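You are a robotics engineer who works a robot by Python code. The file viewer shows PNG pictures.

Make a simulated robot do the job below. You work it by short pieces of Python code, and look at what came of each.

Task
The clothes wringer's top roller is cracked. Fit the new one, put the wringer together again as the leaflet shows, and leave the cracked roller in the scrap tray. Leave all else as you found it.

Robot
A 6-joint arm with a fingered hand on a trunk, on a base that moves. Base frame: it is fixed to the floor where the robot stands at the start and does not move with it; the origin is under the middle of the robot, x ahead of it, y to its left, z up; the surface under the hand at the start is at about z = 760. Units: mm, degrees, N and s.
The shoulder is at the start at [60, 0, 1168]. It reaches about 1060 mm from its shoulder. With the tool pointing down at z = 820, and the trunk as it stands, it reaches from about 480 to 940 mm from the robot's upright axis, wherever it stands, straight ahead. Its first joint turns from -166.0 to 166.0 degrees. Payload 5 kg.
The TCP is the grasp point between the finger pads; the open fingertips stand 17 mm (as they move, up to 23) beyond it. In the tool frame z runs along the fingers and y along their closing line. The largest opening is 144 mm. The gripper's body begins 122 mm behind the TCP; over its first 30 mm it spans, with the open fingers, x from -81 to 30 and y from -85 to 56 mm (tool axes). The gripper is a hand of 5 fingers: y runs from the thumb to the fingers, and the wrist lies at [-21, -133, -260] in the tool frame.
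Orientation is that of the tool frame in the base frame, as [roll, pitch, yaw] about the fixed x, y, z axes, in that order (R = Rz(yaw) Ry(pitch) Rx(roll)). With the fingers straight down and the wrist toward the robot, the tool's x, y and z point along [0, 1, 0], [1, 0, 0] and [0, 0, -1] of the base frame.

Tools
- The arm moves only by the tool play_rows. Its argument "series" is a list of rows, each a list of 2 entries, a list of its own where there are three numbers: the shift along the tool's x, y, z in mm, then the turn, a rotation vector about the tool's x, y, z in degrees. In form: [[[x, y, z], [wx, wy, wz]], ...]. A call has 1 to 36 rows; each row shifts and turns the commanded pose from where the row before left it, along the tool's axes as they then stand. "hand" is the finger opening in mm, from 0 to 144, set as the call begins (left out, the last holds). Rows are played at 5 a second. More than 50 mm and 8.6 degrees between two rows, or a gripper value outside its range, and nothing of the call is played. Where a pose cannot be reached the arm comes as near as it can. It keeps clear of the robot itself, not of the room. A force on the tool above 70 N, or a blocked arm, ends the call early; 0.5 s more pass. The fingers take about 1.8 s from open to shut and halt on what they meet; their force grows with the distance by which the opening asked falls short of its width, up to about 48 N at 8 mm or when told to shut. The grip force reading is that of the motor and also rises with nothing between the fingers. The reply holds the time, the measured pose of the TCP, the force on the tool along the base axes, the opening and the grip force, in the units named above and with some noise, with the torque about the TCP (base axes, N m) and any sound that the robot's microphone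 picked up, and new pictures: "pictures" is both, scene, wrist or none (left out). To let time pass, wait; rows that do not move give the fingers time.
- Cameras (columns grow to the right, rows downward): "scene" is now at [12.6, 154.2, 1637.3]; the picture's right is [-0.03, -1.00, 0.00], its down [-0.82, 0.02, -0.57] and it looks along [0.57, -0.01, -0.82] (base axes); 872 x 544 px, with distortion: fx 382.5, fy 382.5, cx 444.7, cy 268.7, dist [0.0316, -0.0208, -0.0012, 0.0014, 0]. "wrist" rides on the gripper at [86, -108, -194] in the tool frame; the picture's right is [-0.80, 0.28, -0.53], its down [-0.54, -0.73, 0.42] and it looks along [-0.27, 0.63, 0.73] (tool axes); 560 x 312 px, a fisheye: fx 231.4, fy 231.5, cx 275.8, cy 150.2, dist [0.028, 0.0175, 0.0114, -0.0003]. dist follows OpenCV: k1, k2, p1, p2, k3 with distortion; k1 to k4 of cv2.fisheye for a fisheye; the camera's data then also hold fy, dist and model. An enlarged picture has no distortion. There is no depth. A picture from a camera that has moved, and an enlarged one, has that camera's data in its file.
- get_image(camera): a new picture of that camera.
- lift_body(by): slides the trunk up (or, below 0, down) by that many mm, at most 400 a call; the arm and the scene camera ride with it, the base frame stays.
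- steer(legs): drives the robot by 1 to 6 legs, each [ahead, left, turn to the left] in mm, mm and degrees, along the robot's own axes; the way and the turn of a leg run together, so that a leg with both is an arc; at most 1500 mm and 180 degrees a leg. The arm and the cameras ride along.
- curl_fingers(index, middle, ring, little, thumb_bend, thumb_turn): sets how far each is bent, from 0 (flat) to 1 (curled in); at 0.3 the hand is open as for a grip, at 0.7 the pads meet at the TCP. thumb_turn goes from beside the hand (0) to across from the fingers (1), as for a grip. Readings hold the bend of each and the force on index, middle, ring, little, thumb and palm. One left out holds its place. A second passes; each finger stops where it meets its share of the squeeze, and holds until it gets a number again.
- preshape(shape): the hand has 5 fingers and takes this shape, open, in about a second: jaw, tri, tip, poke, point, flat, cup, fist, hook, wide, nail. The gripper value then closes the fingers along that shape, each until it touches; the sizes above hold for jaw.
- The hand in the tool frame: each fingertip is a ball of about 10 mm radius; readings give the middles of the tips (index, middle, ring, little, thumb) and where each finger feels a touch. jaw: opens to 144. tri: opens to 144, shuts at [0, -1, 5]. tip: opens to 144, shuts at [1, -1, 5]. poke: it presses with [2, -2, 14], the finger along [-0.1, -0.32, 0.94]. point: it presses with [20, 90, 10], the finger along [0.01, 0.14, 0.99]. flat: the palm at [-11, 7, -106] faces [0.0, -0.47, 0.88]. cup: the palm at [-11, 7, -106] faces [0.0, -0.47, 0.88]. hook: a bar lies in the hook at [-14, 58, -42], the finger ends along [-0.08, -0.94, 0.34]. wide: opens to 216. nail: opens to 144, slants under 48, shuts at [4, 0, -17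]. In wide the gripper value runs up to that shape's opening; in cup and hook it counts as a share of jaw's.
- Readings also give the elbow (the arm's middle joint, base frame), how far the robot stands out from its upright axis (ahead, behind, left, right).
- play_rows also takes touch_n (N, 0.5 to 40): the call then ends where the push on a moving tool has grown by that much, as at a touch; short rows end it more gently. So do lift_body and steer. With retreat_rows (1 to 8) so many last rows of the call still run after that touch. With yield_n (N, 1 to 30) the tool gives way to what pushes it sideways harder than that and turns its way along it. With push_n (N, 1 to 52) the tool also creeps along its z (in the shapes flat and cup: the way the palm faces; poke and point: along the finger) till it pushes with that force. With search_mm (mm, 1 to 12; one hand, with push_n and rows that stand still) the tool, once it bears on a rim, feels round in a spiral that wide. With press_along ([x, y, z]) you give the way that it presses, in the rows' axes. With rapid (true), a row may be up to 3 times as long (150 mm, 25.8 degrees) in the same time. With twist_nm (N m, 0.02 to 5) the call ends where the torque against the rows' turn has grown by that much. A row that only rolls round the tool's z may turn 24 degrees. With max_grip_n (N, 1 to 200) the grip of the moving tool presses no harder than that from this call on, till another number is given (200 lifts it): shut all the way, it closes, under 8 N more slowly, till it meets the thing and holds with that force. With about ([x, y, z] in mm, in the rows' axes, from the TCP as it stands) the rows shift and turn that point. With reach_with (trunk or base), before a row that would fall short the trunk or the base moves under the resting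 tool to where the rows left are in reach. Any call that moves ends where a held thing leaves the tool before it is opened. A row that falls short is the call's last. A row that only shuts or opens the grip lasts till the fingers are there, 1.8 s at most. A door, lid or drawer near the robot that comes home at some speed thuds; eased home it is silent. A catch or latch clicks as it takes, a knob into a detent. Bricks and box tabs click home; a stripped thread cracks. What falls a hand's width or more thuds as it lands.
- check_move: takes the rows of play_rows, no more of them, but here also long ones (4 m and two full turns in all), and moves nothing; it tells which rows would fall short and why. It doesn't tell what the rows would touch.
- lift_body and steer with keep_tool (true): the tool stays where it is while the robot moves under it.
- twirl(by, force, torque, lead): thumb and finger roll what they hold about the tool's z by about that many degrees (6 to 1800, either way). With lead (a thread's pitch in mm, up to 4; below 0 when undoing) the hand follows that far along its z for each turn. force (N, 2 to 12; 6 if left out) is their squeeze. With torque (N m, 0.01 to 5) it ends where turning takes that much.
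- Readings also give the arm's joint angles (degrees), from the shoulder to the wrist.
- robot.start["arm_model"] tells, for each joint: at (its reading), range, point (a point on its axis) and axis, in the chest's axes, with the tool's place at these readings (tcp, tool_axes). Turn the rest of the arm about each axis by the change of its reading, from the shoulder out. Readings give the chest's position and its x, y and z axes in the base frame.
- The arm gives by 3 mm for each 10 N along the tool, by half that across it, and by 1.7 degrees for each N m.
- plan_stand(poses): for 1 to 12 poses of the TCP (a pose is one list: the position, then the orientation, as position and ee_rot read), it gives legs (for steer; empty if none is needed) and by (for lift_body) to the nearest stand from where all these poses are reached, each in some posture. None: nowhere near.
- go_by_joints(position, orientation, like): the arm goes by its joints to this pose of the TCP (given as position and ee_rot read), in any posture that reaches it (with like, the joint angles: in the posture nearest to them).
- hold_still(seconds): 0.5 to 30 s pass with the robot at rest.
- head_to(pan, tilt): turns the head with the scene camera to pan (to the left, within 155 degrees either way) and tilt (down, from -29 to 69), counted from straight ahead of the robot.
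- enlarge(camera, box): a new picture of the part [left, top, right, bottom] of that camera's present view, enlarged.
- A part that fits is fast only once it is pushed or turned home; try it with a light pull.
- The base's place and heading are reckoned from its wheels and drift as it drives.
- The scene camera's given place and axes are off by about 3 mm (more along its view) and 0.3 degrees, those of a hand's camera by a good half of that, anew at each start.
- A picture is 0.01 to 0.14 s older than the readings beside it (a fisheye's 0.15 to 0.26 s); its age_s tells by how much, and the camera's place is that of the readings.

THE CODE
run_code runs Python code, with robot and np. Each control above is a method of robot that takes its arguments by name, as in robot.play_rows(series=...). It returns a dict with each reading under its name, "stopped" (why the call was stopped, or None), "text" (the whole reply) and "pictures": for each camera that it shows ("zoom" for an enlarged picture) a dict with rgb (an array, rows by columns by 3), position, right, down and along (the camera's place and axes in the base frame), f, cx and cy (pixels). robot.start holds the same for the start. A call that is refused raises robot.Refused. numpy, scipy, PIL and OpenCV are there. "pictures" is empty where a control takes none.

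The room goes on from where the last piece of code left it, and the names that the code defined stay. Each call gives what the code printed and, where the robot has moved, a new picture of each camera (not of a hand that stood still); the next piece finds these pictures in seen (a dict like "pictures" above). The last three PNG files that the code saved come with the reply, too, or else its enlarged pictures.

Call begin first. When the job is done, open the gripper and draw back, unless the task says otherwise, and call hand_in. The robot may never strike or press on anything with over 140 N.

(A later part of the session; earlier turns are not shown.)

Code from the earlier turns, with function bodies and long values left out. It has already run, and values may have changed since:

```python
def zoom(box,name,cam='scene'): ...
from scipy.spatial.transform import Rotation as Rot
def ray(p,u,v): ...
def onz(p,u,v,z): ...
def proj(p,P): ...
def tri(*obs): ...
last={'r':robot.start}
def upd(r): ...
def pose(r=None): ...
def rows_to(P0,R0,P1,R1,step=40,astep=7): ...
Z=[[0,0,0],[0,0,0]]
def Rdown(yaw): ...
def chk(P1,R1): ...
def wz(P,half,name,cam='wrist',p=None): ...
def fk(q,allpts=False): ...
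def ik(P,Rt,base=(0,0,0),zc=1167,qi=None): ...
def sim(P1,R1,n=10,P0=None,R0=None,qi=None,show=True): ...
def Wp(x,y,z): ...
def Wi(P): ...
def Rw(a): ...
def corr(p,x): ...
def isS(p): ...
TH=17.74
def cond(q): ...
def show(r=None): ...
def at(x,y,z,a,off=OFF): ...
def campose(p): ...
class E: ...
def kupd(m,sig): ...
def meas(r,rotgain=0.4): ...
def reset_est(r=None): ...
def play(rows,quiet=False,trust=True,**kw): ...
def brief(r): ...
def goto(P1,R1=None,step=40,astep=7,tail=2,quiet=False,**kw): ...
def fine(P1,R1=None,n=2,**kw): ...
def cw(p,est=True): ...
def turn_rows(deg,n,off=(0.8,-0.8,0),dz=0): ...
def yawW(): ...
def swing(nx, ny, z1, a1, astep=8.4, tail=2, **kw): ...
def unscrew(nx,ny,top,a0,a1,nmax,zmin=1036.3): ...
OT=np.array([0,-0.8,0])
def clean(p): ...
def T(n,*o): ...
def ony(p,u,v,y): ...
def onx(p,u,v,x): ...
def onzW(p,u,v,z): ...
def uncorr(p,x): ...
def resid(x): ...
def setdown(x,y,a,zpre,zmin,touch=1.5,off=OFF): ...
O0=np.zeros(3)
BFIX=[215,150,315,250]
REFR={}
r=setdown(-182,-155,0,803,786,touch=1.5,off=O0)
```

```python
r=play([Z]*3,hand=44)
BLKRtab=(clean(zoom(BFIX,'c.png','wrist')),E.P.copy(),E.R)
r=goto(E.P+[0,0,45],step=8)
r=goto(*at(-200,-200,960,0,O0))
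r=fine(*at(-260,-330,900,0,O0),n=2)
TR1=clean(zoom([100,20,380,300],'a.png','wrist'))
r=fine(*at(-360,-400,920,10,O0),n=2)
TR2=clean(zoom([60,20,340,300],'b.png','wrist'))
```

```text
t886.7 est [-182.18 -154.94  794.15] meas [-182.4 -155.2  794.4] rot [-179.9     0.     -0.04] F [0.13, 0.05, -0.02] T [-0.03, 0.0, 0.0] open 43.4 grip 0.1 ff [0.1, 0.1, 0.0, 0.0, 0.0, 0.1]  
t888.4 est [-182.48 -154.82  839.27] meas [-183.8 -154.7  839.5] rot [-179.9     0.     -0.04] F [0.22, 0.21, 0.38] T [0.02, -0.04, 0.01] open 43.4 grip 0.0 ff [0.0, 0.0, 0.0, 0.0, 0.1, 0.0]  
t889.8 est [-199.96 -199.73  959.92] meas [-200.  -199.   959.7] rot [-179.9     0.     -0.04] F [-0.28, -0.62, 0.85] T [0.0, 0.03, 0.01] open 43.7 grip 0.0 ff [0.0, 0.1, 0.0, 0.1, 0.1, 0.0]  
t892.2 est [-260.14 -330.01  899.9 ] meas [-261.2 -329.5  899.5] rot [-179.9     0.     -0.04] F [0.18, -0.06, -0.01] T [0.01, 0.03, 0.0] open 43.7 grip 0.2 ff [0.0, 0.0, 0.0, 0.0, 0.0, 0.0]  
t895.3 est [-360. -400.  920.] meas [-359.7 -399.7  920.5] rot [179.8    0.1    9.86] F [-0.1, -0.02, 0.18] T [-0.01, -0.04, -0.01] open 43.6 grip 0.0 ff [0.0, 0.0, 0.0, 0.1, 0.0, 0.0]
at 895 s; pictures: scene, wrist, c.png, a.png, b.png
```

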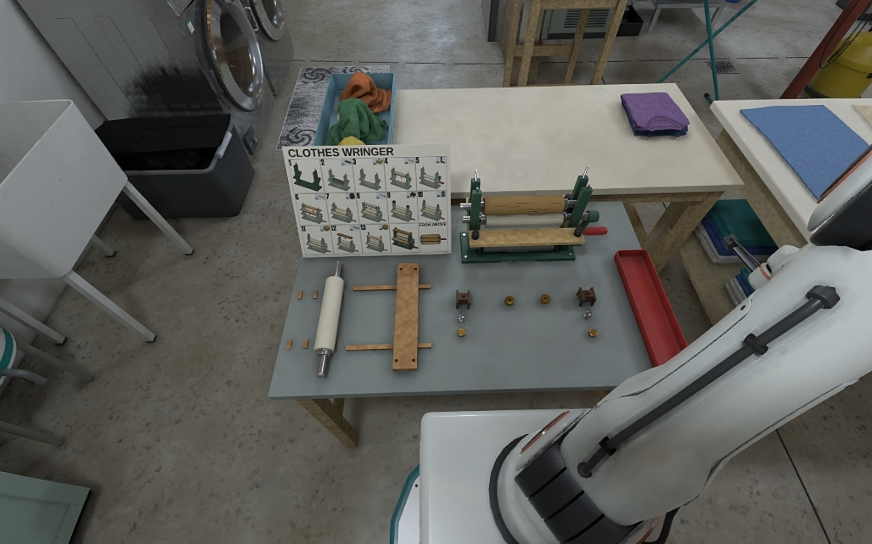

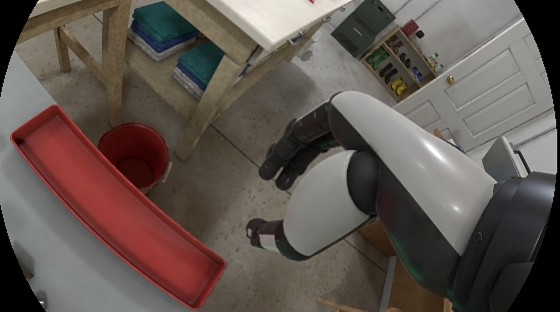

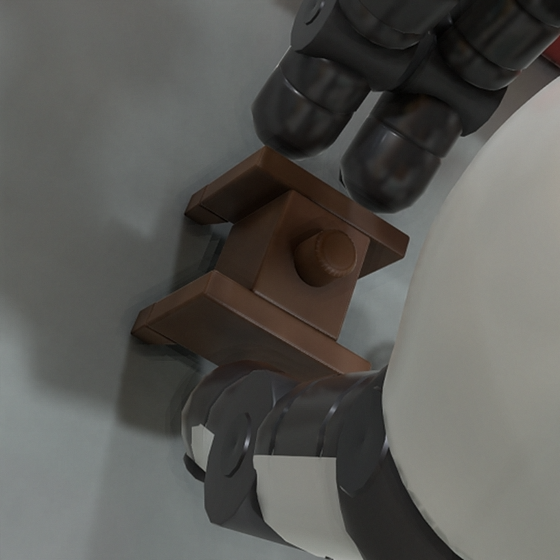

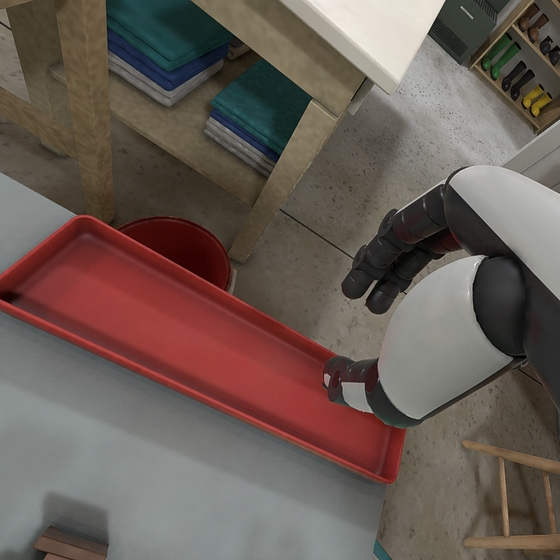

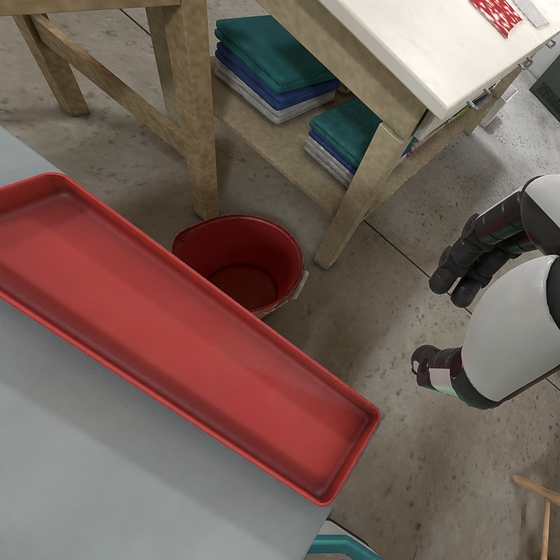

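```python
a=T('farR',(TR1,82,215),(TR2,58,173)); b=T('nearL',(TR1,393,483),(TR2,326,506))
zr=(a[2]+b[2])/2
for n,p,uv in [('L1',TR2,(0,293)),('L2',TR2,(160,400)),('L3',TR2,(315,504)),('R1',TR2,(66,177)),('R2',TR2,(220,291)),('R3',TR2,(378,407)),('N1',TR2,(333,501)),('N2',TR2,(380,418)),('F1',TR2,(0,188)),('F2',TR2,(50,173)),('L',TR1,(0,307)),('L',TR1,(380,480)),('R',TR1,(95,218)),('R',TR1,(330,351)),('F',TR1,(0,276)),('F',TR1,(75,217))]:
    print(n,onzW(p,*uv,zr))
```

```text
farR [ -44.  -350.5  787.1] [0.5, 0.5]
nearL [-393.9 -270.3  788.9] [0.0, 0.0]
L1 [-113.36 -269.2   787.99]
L2 [-239.2  -268.58  787.99]
L3 [-385.13 -267.69  787.99]
R1 [ -50.64 -351.11  787.99]
R2 [-201.67 -351.84  787.99]
R3 [-388.49 -353.46  787.99]
N1 [-397.29 -275.36  787.99]
N2 [-396.23 -346.57  787.99]
F1 [ -41.58 -318.09  787.99]
F2 [ -42.88 -346.39  787.99]
L [ -57.01 -267.15  787.99]
L [-379.74 -268.23  787.99]
R [ -52.08 -353.78  787.99]
R [-287.73 -353.09  787.99]
F [ -41.98 -284.    787.99]
F [ -42.03 -346.27  787.99]
at 895 s; pictures: none, as the robot has not moved
```

```python
r=goto(*at(-250,-300,1080,10,O0))
r=goto(*at(0,7.5,1075,90,OT),hand=72)
r=fine(*at(0,7.5,1000,90,OT),n=2)
r=goto(*at(0,7.5,938.5,90,OT),step=4,touch_n=3)
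assert not r['stopped']
r=fine(*at(0,7.5,938.5,90,OT),n=1)
r=play([Z]*5,hand=0,max_grip_n=30,trust=False); show(); print(r['fingertips'])
RFIX=[110,110,250,250]
A=clean(zoom(RFIX,'c.png','wrist'))
r=play([[[0,0,-1],[0,0,0]]]*6+[Z]*8,trust=False); show()
A=clean(zoom(RFIX,'a.png','wrist'))
B=cw(zoom([450,130,620,250],'b.png'))
```

```text
t897.1 est [-250.58 -299.7  1080.28] meas [-251.1 -300.1 1080.7] rot [179.8    0.2   10.06] F [-0.13, 1.32, 0.86] T [0.01, 0.02, -0.01] open 43.6 grip 0.0 ff [0.1, 0.1, 0.0, 0.0, 0.0, 0.1]  
t900.9 est [   1.14    5.88 1076.73] meas [   1.4    6.3 1076.9] rot [179.8    0.1   89.86] F [0.11, 0.52, -0.14] T [0.0, -0.02, -0.01] open 69.6 grip 0.1 ff [0.1, 0.0, 0.0, 0.0, 0.0, 0.0]  
t903.0 est [  0.41   7.64 999.88] meas [  0.2   8.1 999. ] rot [179.8    0.1   89.86] F [-0.17, 0.04, 0.2] T [0.03, 0.03, 0.02] open 69.6 grip 0.1 ff [0.1, 0.1, 0.1, 0.0, 0.0, 0.0]  
t906.8 est [  0.72   7.33 938.64] meas [  0.9   6.7 938.6] rot [179.9    0.    89.86] F [0.14, 0.53, -0.48] T [-0.01, 0.01, 0.0] open 69.6 grip 0.2 ff [0.0, 0.1, 0.0, 0.2, 0.0, 0.0]  
t907.7 est [  0.8   7.5 938.5] meas [  0.9   6.7 938.8] rot [179.8    0.1   89.86] F [-0.13, -0.26, -0.05] T [0.02, 0.0, 0.0] open 69.6 grip 0.1 ff [0.1, 0.0, 0.0, 0.1, 0.1, 0.0]  
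t910.4 est [  0.8   7.5 938.5] meas [  0.5   6.2 939.8] rot [180.     0.    90.16] F [0.1, 0.16, 0.67] T [0.01, 0.04, 0.08] open 37.8 grip 30.1 ff [12.9, 15.2, 0.0, 0.0, 28.5, 0.0]  
W [  0.54   6.21 939.8 ] yaw 90.2 tips [11.9, 29.4, 4.6] [0.2, -31.0, 3.7] touch [[11.6, 21.1, 7.3], [-13.5, 22.3, 7.5], None, None, [0.4, -23.8, 5.9]] mean [0.1, 0.16, 0.67] q [9.9, 27.1, 0.0, 108.3, 35.2, 11.7, -48.9]
[[11.9, 29.4, 4.6], [-13.5, 29.6, 5.2], [-36.2, -6.9, -92.4], [-51.7, -8.1, -100.3], [0.2, -31.0, 3.7]]
t913.3 est [  0.79   7.5  944.5 ] meas [  1.3   8.  943. ] rot [-179.9     0.     90.06] F [0.03, -1.02, -9.16] T [-0.01, -0.02, 0.04] open 37.1 grip 30.2 ff [11.9, 12.8, 0.1, 0.0, 24.6, 0.0]  
W [  1.31   7.96 943.  ] yaw 90.1 tips [12.5, 29.3, 5.9] [0.7, -32.2, 4.3] touch [[11.6, 22.7, 7.0], [-12.8, 22.0, 7.1], None, None, [-0.2, -23.7, 6.4]] mean [0.03, -1.02, -9.16] q [9.8, 26.6, 0.0, 108.4, 33.5, 11.9, -47.1]
at 913 s; pictures: scene, wrist, c.png, a.png, b.png
```

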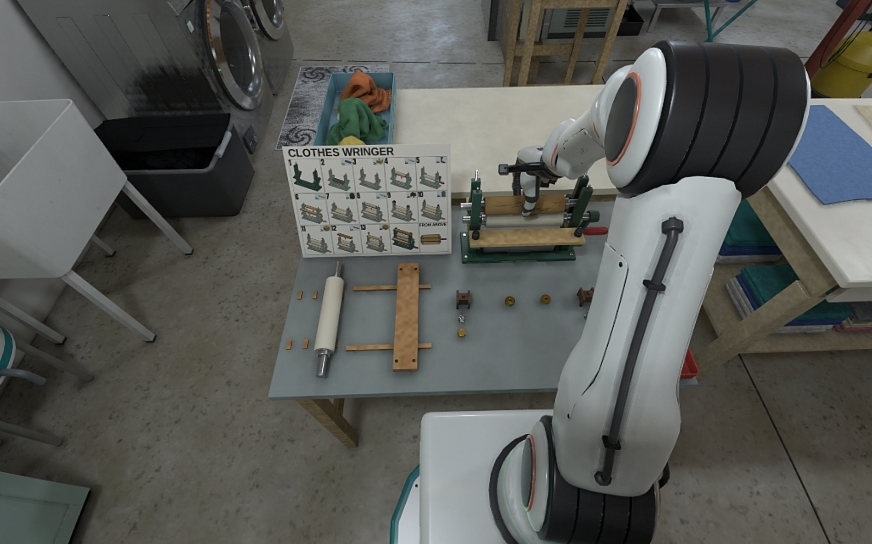

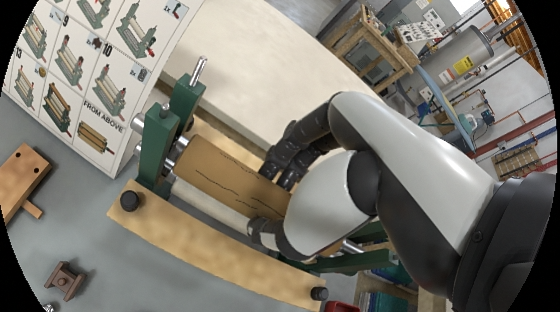

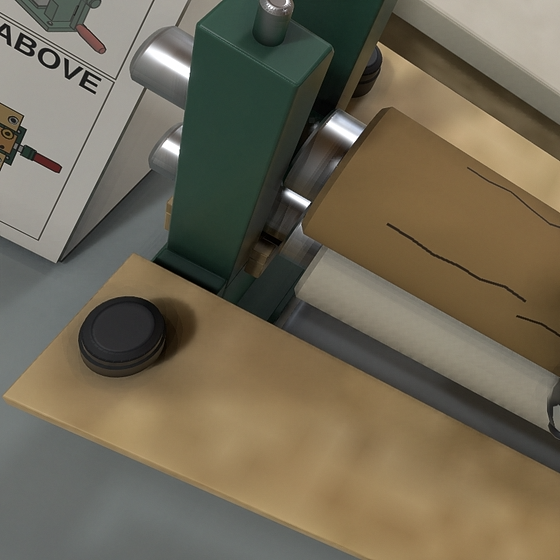

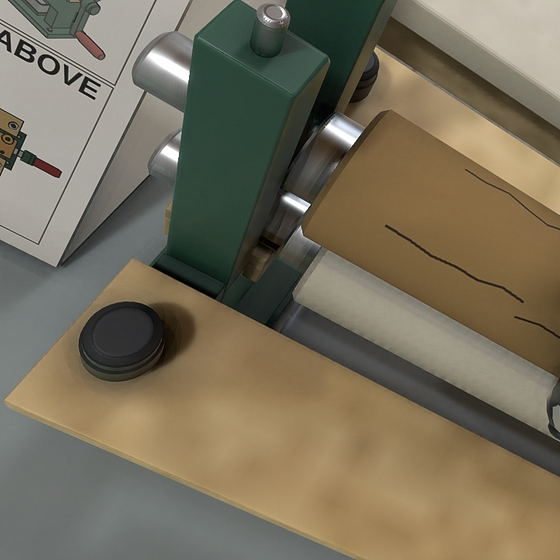

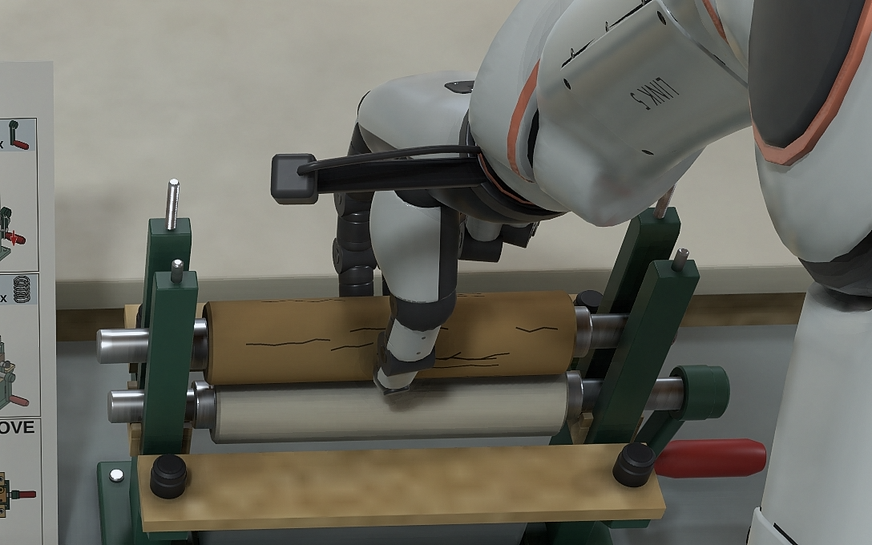

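```python
print(Wi(E.P), last['r']['time'])
r=play([Z]*20,trust=False); show()
A=clean(zoom(RFIX,'a.png','wrist'))
```

```text
[  0.79   7.5  944.5 ] 913.3
t917.4 est [  0.79   7.5  944.5 ] meas [  1.4   7.9 942.8] rot [180.     0.    89.96] F [0.79, -0.86, -8.91] T [-0.01, -0.05, -0.07] open 36.6 grip 29.5 ff [12.9, 12.7, 0.0, 0.0, 24.5, 0.0]  
W [  1.41   7.93 942.8 ] yaw 90.0 tips [12.0, 28.3, 5.3] [0.7, -32.2, 4.3] touch [[11.6, 21.2, 5.6], [-11.4, 21.5, 6.6], None, None, [-0.8, -24.4, 6.3]] mean [0.79, -0.86, -8.91] q [9.8, 26.6, 0.0, 108.4, 33.3, 11.8, -46.8]
at 917 s; pictures: scene, wrist, a.png
```

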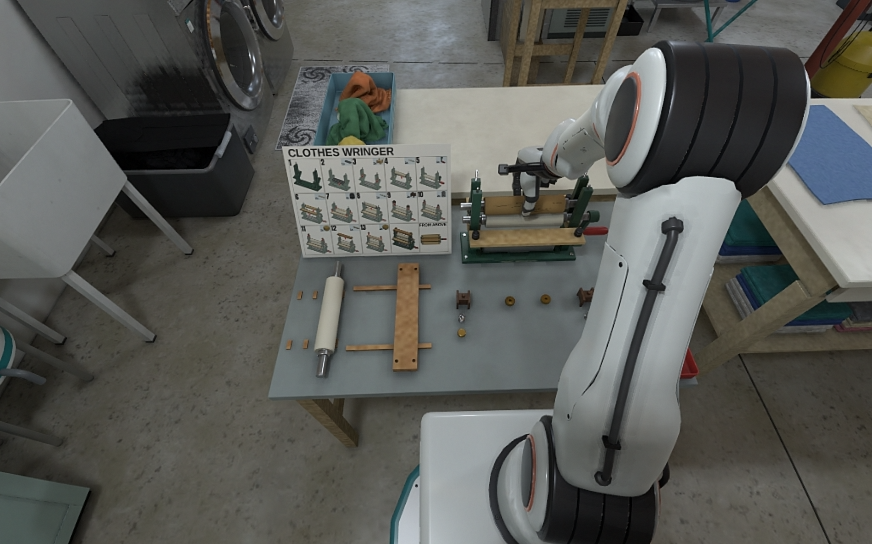

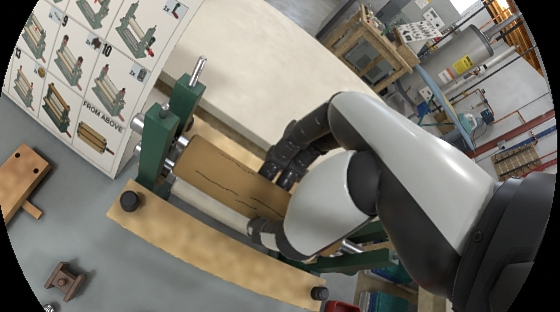

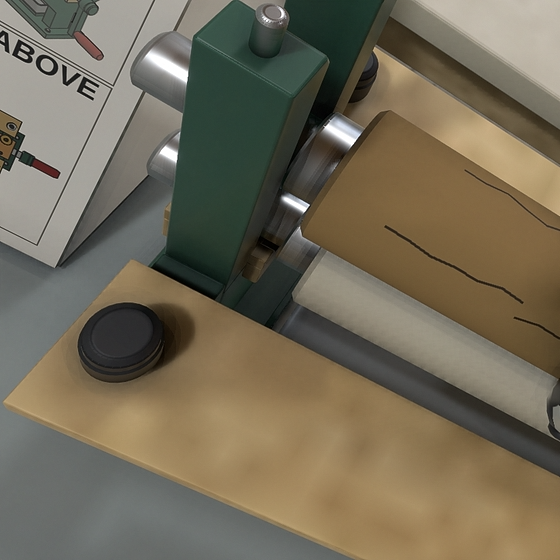

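```python
r=play([[[-1,0,-1],[0,0,0]]]*7+[Z]*2,touch_n=6,trust=False); assert not r['stopped']
r=play([[[0,0,-3],[0,0,0]]]*18+[Z]*3,touch_n=6,trust=False); assert not r['stopped']; show()
REFROL={1005:(clean(zoom(RFIX,'a.png','wrist')),E.P.copy(),E.R,cw(zoom([450,130,620,250],'b.png')))}
r=play([[[0,0,-3],[0,0,0]]]*7+[Z]*3,touch_n=6,trust=False); assert not r['stopped']; show()
REFROL[1026]=(clean(zoom(RFIX,'a.png','wrist')),E.P.copy(),E.R,cw(zoom([450,130,620,250],'b.png')))
r=play([[[0,0,-5],[0,0,0]]]*14+[Z]*3,touch_n=6,trust=False); show()
A=clean(zoom(RFIX,'c.png','wrist'))
```

```text
t919.4 est [  0.78   0.51 951.5 ] meas [  0.4  -0.1 951.9] rot [-179.9    -0.1    90.06] F [0.58, -0.5, -8.53] T [0.0, -0.01, -0.01] open 36.4 grip 29.4 ff [12.9, 12.5, 0.0, 0.0, 24.9, 0.1]  
t923.8 est [   0.7     0.55 1005.5 ] meas [  -0.6   -0.4 1005.5] rot [180.    -0.1   90.06] F [0.43, 0.22, -8.56] T [-0.02, 0.01, -0.01] open 36.9 grip 30.3 ff [12.6, 12.7, 0.1, 0.1, 25.0, 0.0]  
W [  -0.64   -0.44 1005.5 ] yaw 90.1 tips [12.0, 28.3, 5.3] [0.7, -32.2, 4.3] touch [[12.4, 20.8, 5.8], [-13.6, 20.4, 6.7], None, None, [0.2, -24.0, 6.2]] mean [0.43, 0.22, -8.56] q [10.6, 20.7, 0.0, 106.6, 17.7, 20.1, -35.6]
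t926.0 est [   0.67    0.56 1026.5 ] meas [   0.6   -0.8 1026.5] rot [180.     0.    90.06] F [0.03, -0.07, -8.66] T [-0.01, -0.01, -0.01] open 36.9 grip 30.5 ff [12.7, 12.7, 0.0, 0.1, 25.1, 0.0]  
W [   0.6    -0.84 1026.5 ] yaw 90.1 tips [12.0, 28.3, 5.3] [0.7, -32.2, 4.3] touch [[11.3, 20.8, 5.9], [-13.0, 21.4, 6.9], None, None, [0.6, -23.2, 6.0]] mean [0.03, -0.07, -8.66] q [10.7, 19.0, 0.0, 105.6, 14.1, 23.0, -33.4]
t929.6 est [   0.57    0.61 1096.5 ] meas [   0.5   -0.8 1097.4] rot [180.    -0.1   90.06] F [-0.03, 0.45, -8.6] T [-0.03, 0.0, -0.03] open 36.9 grip 29.9 ff [12.5, 12.6, 0.0, 0.0, 24.7, 0.1]  
W [   0.5    -0.81 1097.4 ] yaw 90.1 tips [12.0, 28.3, 5.3] [0.7, -32.2, 4.3] touch [[12.4, 20.7, 5.6], [-11.8, 21.6, 7.3], None, None, [-0.3, -23.5, 6.2]] mean [-0.03, 0.45, -8.6] q [10.7, 14.4, 0.0, 101.2, 5.8, 33.0, -29.8]
at 930 s; pictures: scene, wrist, a.png, b.png, c.png
```

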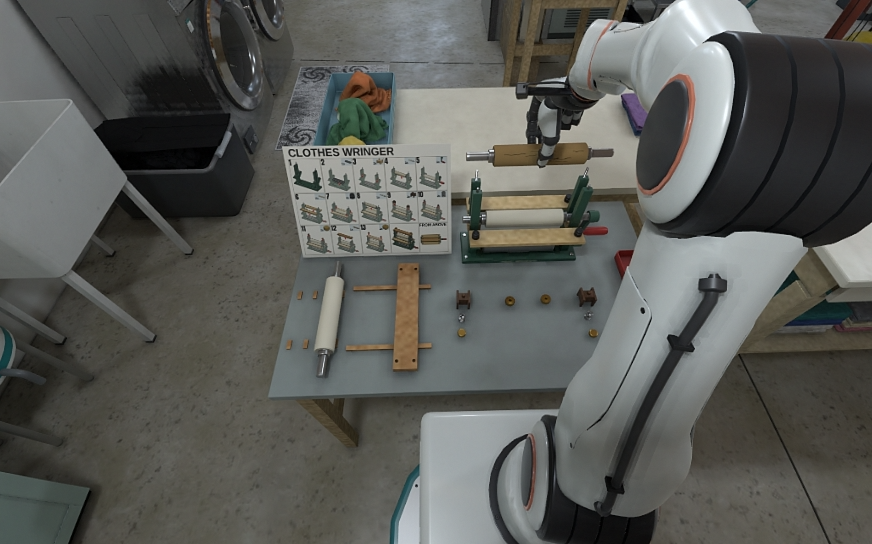

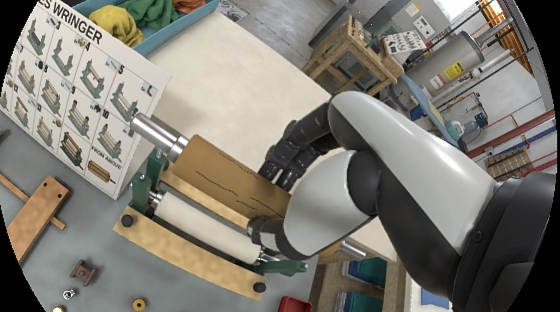

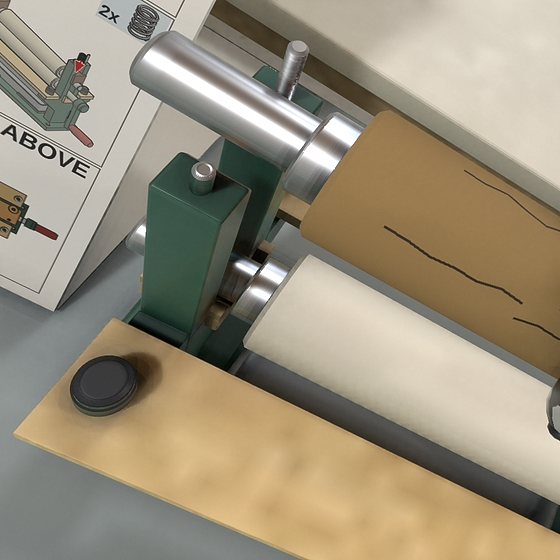

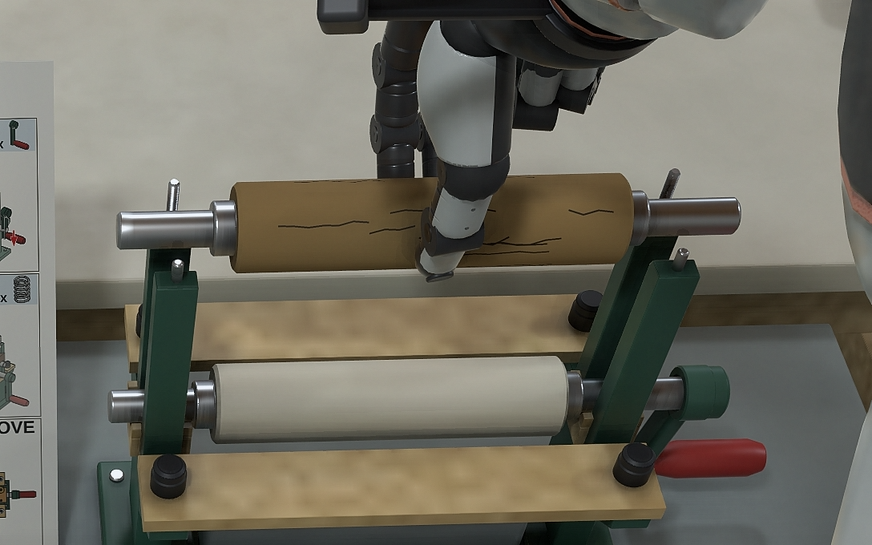

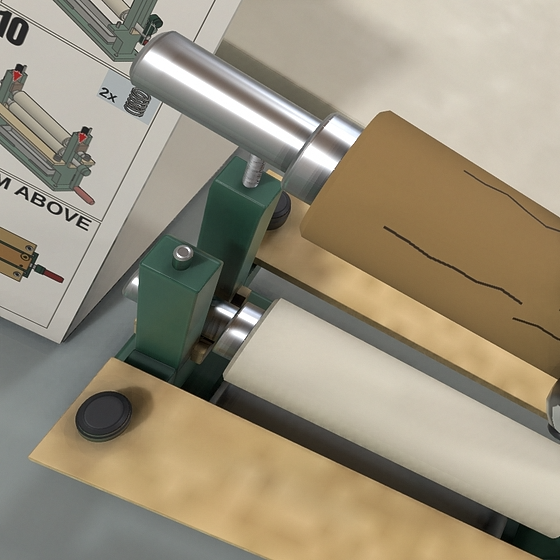

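```python
q=sim(*at(-200,-200,1095,45,OT),n=4)
q=sim(*at(-219.5,-310.5,1000,0,OT),n=4,qi=q,P0=Wp(-200,-200,1095),R0=Rw(45))
q=sim(*at(-219.5,-310.5,795,0,OT),n=3,qi=q,P0=Wp(-219.5,-310.5,1000),R0=Rw(0))
r=goto(*at(-200,-200,1095,45,OT),step=15,astep=3); assert not r['stopped']
r=goto(*at(-219.5,-310.5,1000,0,OT),step=15,astep=3); assert not r['stopped']
r=goto(*at(-219.5,-310.5,835,0,OT),step=12,tail=3); show()
A=clean(zoom([100,60,320,280],'a.png','wrist'))
```

```text
[[ 15.   8. 109.  -2.  30. -16.   0.]
 [ 19.   3. 116. -11.  28.  -2.   0.]
 [ 25.  -2. 121. -20.  28.  11.   0.]
 [ 31.  -5. 124. -27.  30.  21.   0.]]
[[ 31.  -1. 124. -42.  31.  44.   0.]
 [ 31.   4. 122. -54.  35.  62.   0.]
 [ 31.  10. 119. -61.  41.  74.   0.]
 [ 32.  16. 114. -64.  47.  83.   0.]]
[[ 32.  23. 116. -72.  41.  97.   0.]
 [ 32.  32. 116. -82.  37. 112.   0.]
 [ 32.  41. 114. -94.  35. 126.   0.]]
t934.5 est [-199.43 -200.57 1095.  ] meas [-199.2 -201.5 1094.2] rot [-179.7    -0.1    45.26] F [-0.32, -0.38, -8.93] T [-0.01, -0.01, 0.0] open 37.0 grip 29.8 ff [11.8, 13.5, 0.0, 0.0, 24.8, 0.0]  
t938.2 est [-219.5 -311.3 1000. ] meas [-217.9 -311.6  999.9] rot [179.9   -0.2    0.06] F [-0.07, -0.17, -9.05] T [0.01, 0.03, 0.01] open 37.0 grip 30.0 ff [11.8, 12.7, 0.0, 0.0, 24.0, 0.0]  
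t941.6 est [-219.5 -311.3  835. ] meas [-218.7 -310.2  833.6] rot [180.    -0.1    0.06] F [-0.03, 0.16, -8.87] T [0.05, 0.0, -0.03] open 37.0 grip 30.2 ff [11.8, 12.6, 0.0, 0.1, 24.0, 0.0]  
W [-218.7  -310.23  833.6 ] yaw 0.1 tips [12.0, 28.3, 5.3] [0.1, -30.7, 3.9] touch [[11.6, 21.0, 6.1], [-13.4, 21.4, 7.3], None, None, [0.2, -24.1, 5.7]] mean [-0.03, 0.16, -8.87] q [32.2, 35.3, 0.0, 115.4, -87.4, 36.2, 118.2]
at 942 s; pictures: scene, wrist, a.png
```

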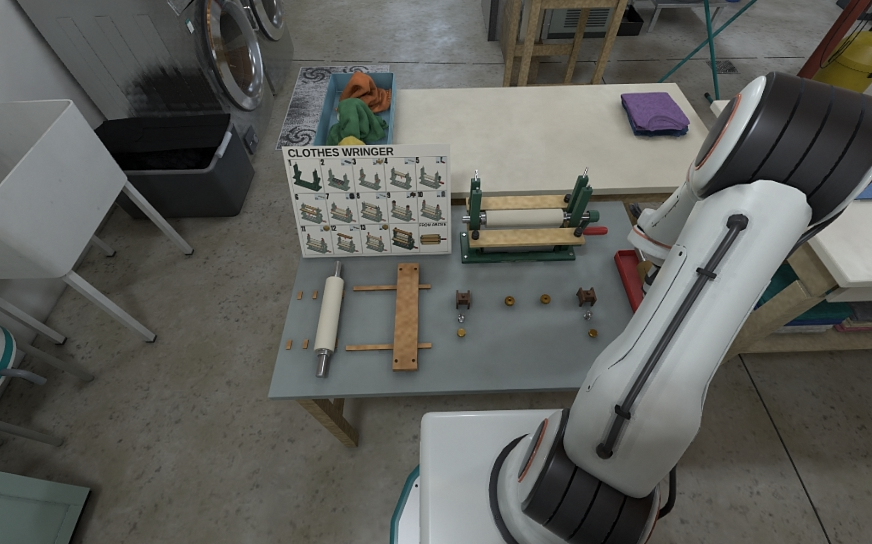

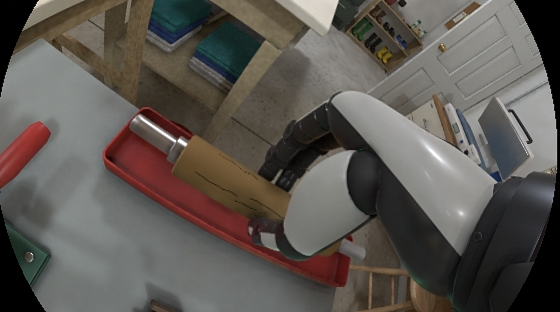

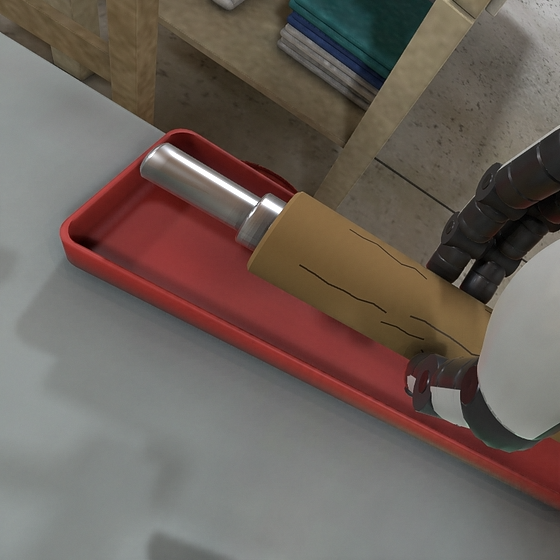

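```python
print('tray',onzW(A,61,236,788),onzW(A,178,128,788),onzW(A,300,365,788),onzW(A,270,180,788),'shaft end',onzW(A,152,163,828))
r=goto(*at(-219.5,-311.0,808,0,OT),step=3,touch_n=4); assert not r['stopped']
r=goto(*at(-219.5,-311.0,788,0,OT),step=0.8,touch_n=3); show()
r=play([Z]*4,trust=False); show()
A=clean(zoom([100,60,320,280],'a.png','wrist'))
A2=clean(zoom([215,150,315,270],'b.png','wrist'))
```

```text
tray [ -47.11 -272.27  788.  ] [ -45.11 -351.97  788.  ] [-168.43 -269.58  788.  ] [ -99.84 -354.78  788.  ] shaft end [ -63.44 -305.28  828.  ]
t944.2 est [-219.5 -311.8  808. ] meas [-218.5 -312.7  806.4] rot [180.    -0.1    0.06] F [0.25, -0.03, -8.99] T [-0.02, 0.01, -0.02] open 37.0 grip 29.5 ff [11.8, 12.5, 0.0, 0.1, 23.9, 0.0]  
t946.8 est [-219.5 -311.8  801.1] meas [-217.2 -313.   801.1] rot [180.    -0.1    0.06] F [-0.4, 0.0, -9.6] T [0.0, -0.02, 0.01] open 36.7 grip 30.5 ff [11.5, 13.3, 0.0, 0.1, 24.4, 0.0] STOP: stopped in row 10: the force on the tool changed by as much as was asked; the commanded pose now lies on the row's line, as far along as the tool got 
W [-217.18 -313.03  801.1 ] yaw 0.1 tips [12.0, 28.3, 5.3] [0.1, -30.7, 3.9] touch [[11.7, 20.6, 5.9], [-13.2, 20.9, 7.1], None, None, [-0.1, -24.5, 5.6]] mean None q [32.2, 39.9, 0.0, 114.0, -92.7, 35.6, 124.6]
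t947.7 est [-219.5 -311.8  801.1] meas [-217.3 -313.1  801.3] rot [180.    -0.1    0.06] F [0.09, -0.22, -8.94] T [-0.02, 0.01, 0.02] open 36.7 grip 29.6 ff [11.6, 13.0, 0.0, 0.0, 24.4, 0.0]  
W [-217.31 -313.09  801.3 ] yaw 0.1 tips [12.0, 28.3, 5.3] [0.1, -30.7, 3.9] touch [[12.4, 21.2, 5.6], [-13.1, 21.2, 6.9], None, None, [0.1, -23.5, 5.5]] mean [0.09, -0.22, -8.94] q [32.3, 39.9, 0.0, 114.1, -92.7, 35.5, 124.6]
at 948 s; pictures: scene, wrist, a.png, b.png
```

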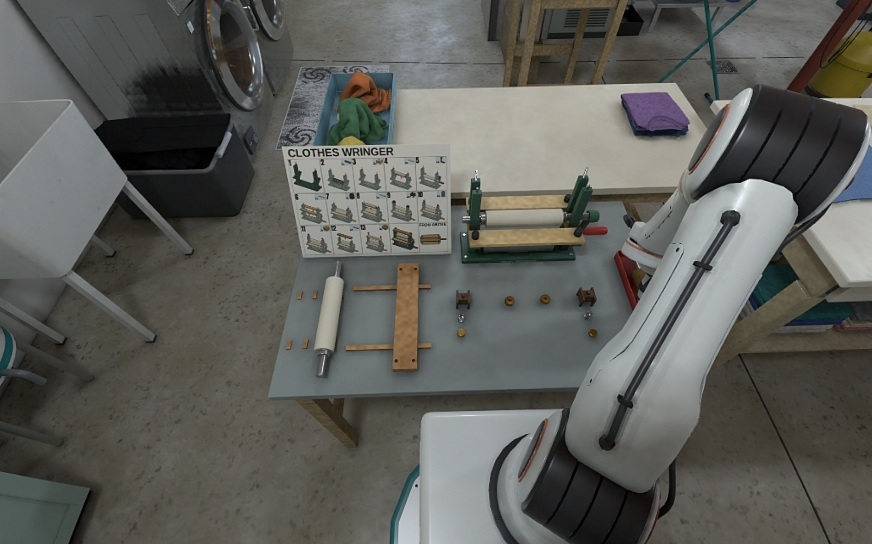

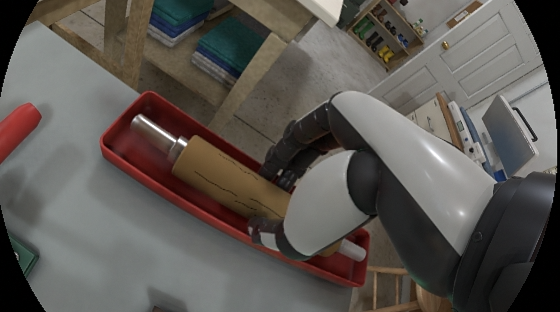

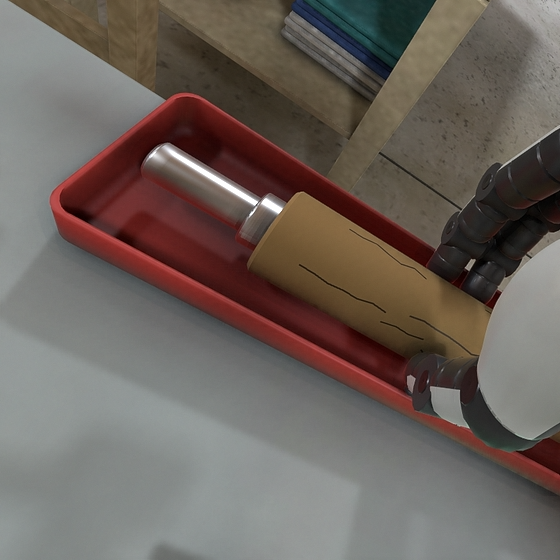

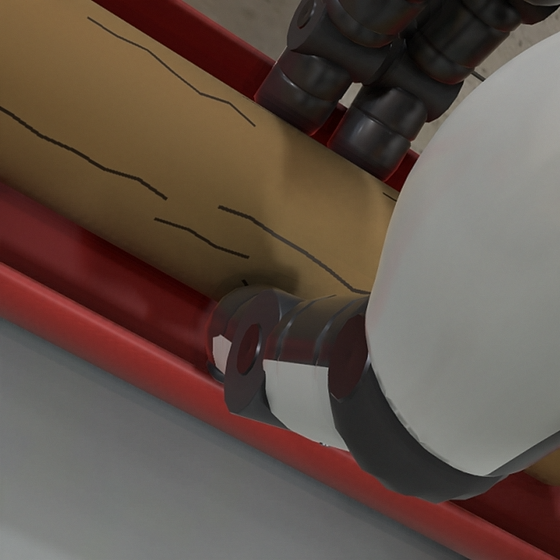

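```python
for i in range(9):
    r=play([[[0,0,1],[0,0,0]]]+[Z]*4,trust=False,quiet=True,pictures='none')
    F=Rot.from_euler('z',-TH,degrees=True).apply(r['mean force'])
    print(Wi(E.P),Wi(r['position']).round(1),F,r['finger forces'],r['touch'][0],r['touch'][1],r['touch'][4])
    if F[2]>-5 or abs(F[1])>3: break
A=clean(zoom([100,60,320,280],'a.png','wrist'))
A2=clean(zoom([215,150,315,270],'b.png','wrist'))
```

```text
[-219.5 -311.8  800.1] [-218.6 -312.6  800.8] [ 0.18  0.49 -7.59] [11.4, 14.8, 0.1, 0.0, 24.5, 0.0] [12.0, 20.6, 5.6] [-13.3, 22.5, 6.9] [-0.1, -23.8, 6.0]
[-219.5 -311.8  799.1] [-218.3 -311.3  799.9] [ 1.03 -0.15 -4.65] [11.7, 17.3, 0.0, 0.0, 27.6, 0.0] [11.8, 21.0, 6.7] [-11.8, 23.2, 6.7] [0.0, -24.9, 5.8]
at 950 s; pictures: scene, wrist, a.png, b.png
```

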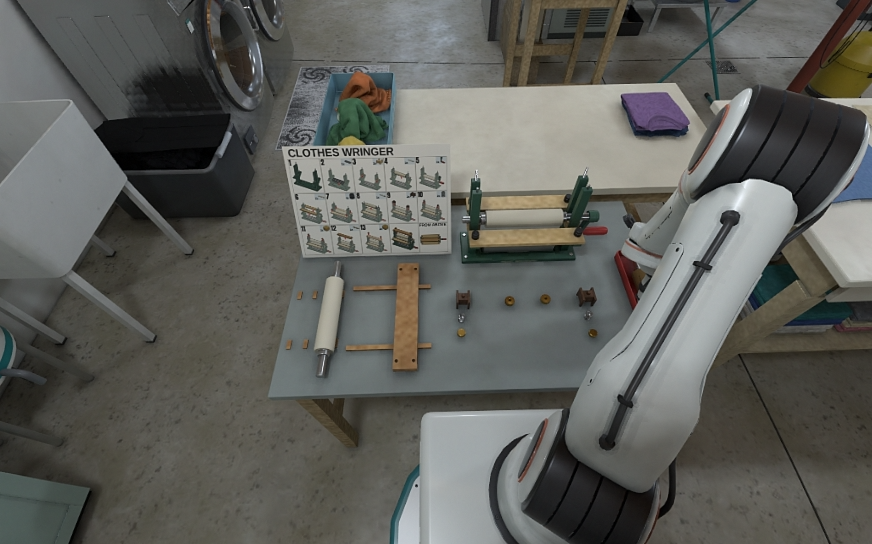

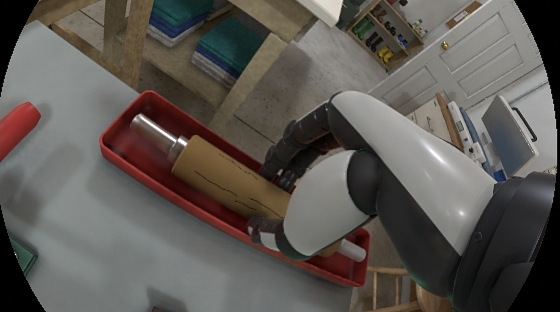

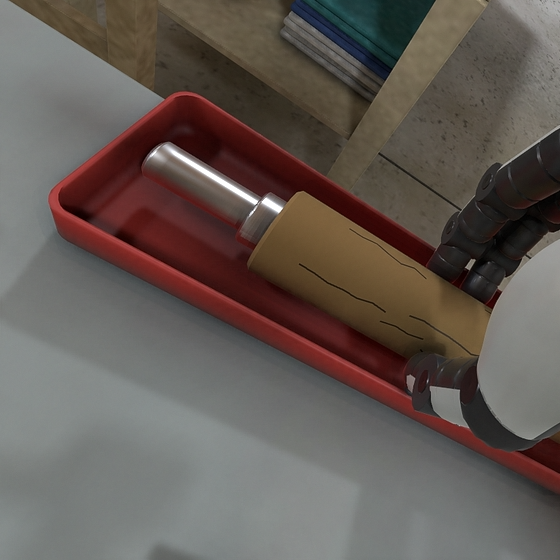

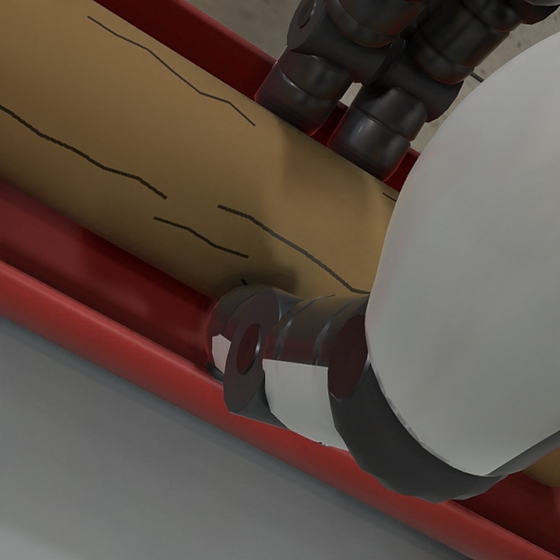

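```python
r=play([[[0,0,-1],[0,0,0]]]*2+[Z]*3,trust=False)
for g in (15,9,6,4,2.5):
    r=play([Z]*6,hand=0,max_grip_n=g,trust=False)
    if r['stopped'] or np.array(r.get('mean force',r['wrist_force']))[2]>-3: break
print(r['text'][-300:])
A=clean(zoom([100,60,320,280],'a.png','wrist'))
```

```text
t951.0 est [-219.5 -311.8  801.1] meas [-218.8 -311.2  800.3] rot [180.     0.1   -0.04] F [0.16, -0.23, -7.82] T [-0.01, -0.03, -0.01] open 36.7 grip 29.9 ff [11.6, 13.8, 0.0, 0.0, 24.4, 0.1]  
t952.5 est [-219.5 -311.8  801.1] meas [-217.7 -313.3  805.2] rot [179.8   -0.1    0.06] F [-0.69, -0.18, 0.38] T [-0.04, 0.0, -0.02] open 37.1 grip 5.4 ff [1.5, 2.2, 0.0, 0.0, 3.2, 0.1]  
: [170.0, -30.0]
trunk travel left (down, up): [-577.0, 13.0]
robot x, y, heading: [107.4, 0.8, 17.4]
stands out: [586.0, 319.0, 319.0, 469.0]
chest position: [112.5, -1.8, 1167.0]
chest axes: [[0.9545, 0.2983, -0.0007], [-0.2983, 0.9545, 0.0005], [0.0009, -0.0002, 1.0]]
head pan, tilt: [-1.5, 54.9]
at 953 s; pictures: scene, wrist, a.png
```

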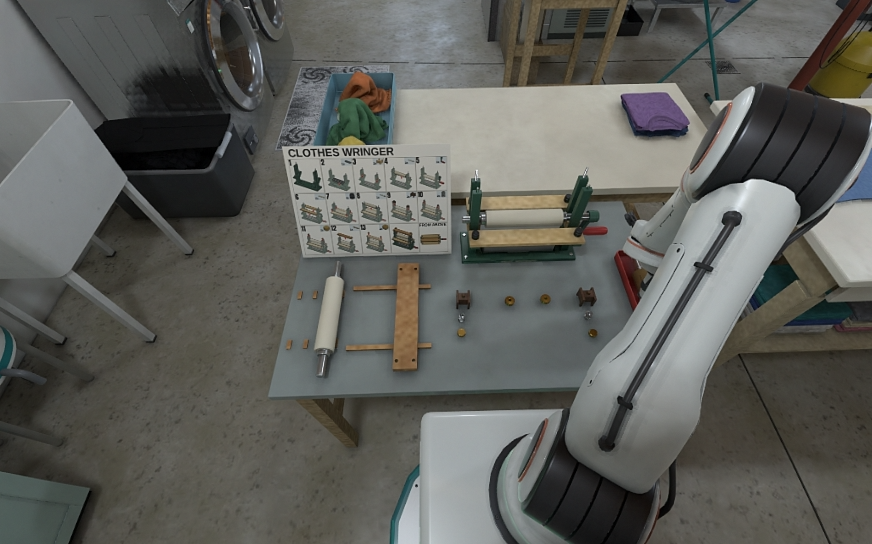

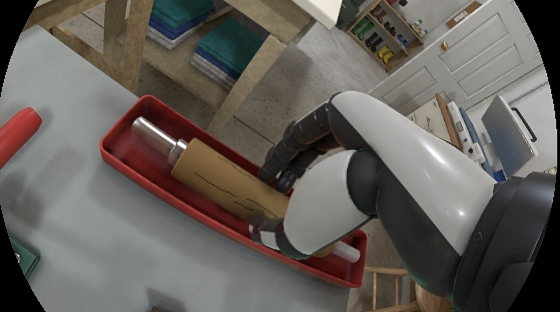

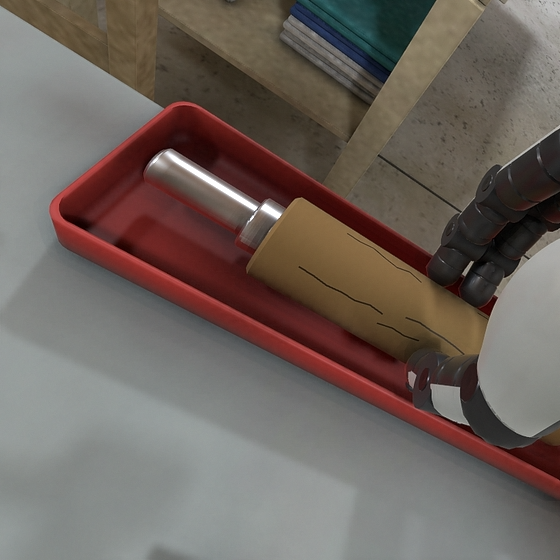

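```python
r=play([Z]*2,hand=44,trust=False)
r=goto(E.P+[0,0,50],step=8,tail=4)
r=goto(*at(-219.5,-311,1000,0,OT),tail=3)
A=clean(zoom([120,80,340,300],'c.png','wrist'))
r=goto(*at(-150,0,1100,45,OT),hand=75)
r=goto(*at(-150,200,1100,135,OT))
q=sim(*at(-210,420,960,180,OT),n=4)
q=sim(*at(-210,495,785,180,OT),n=3,qi=q,P0=Wp(-210,420,960),R0=Rw(180))
r=goto(*at(-210,420,960,180,OT))
r=fine(*at(-120,430,920,180,OT),n=2)
NR1=clean(zoom([60,20,320,280],'a.png','wrist'))
SN=cw(zoom([270,245,420,390],'b.png'))
```

```text
t954.3 est [-219.5 -311.8  801.1] meas [-217.6 -313.3  805. ] rot [-180.      0.     -0.04] F [0.33, -0.98, 2.28] T [-0.01, -0.02, 0.01] open 44.5 grip 0.1 ff [0.2, 0.3, 0.1, 0.1, 0.0, 0.0]  
t956.6 est [-218.39 -311.72  851.54] meas [-217.4 -313.2  851.8] rot [-180.      0.     -0.04] F [-0.06, -0.08, 0.17] T [0.01, 0.0, -0.03] open 43.3 grip 0.0 ff [0.0, 0.0, 0.0, 0.0, 0.0, 0.0]  
t958.1 est [-219.69 -311.92  999.47] meas [-219.5 -312.9  998.9] rot [-180.      0.     -0.04] F [-0.04, 0.31, 1.01] T [-0.01, 0.0, 0.03] open 43.4 grip 0.1 ff [0.0, 0.0, 0.0, 0.0, 0.0, 0.1]  
t961.2 est [-149.73   -0.67 1100.26] meas [-149.6   -1.3 1099.8] rot [179.9   -0.1   45.16] F [-0.08, 0.28, 0.09] T [0.01, 0.0, 0.0] open 73.8 grip 0.1 ff [0.0, 0.0, 0.1, 0.0, 0.0, 0.0]  
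t964.5 est [-149.11  200.33 1100.2 ] meas [-149.   200.4 1100. ] rot [179.8    0.3  135.06] F [-0.32, 0.59, 0.22] T [0.03, -0.02, -0.01] open 73.8 grip 0.1 ff [0.0, 0.1, 0.0, 0.0, 0.0, 0.1]  
[[  -8.    3.  121.   34.   46.  -93.    0.]
 [ -14.    9.  119.   38.   46. -102.    0.]
 [ -20.   16.  116.   41.   47. -111.    0.]
 [ -25.   23.  111.   41.   49. -118.    0.]]
[[ -28.   31.  109.   50.   44. -123.    0.]
 [ -30.   39.  106.   58.   40. -129.    0.]
 [ -33.   48.  101.   66.   37. -134.    0.]]
t966.5 est [-211.15  421.68  961.79] meas [-212.4  422.3  962.6] rot [-179.9    -0.3  -179.94] F [-0.7, 1.36, -0.17] T [0.02, 0.0, 0.03] open 73.8 grip 0.2 ff [0.0, 0.0, 0.0, 0.1, 0.0, 0.0]  
t969.2 est [-120.   430.8  920. ] meas [-120.1  430.8  919.2] rot [ 179.9    -0.1  -179.84] F [0.2, 0.15, 0.44] T [0.01, 0.0, -0.03] open 73.8 grip 0.1 ff [0.1, 0.0, 0.0, 0.0, 0.1, 0.0]
at 969 s; pictures: scene, wrist, c.png, a.png, b.png
```

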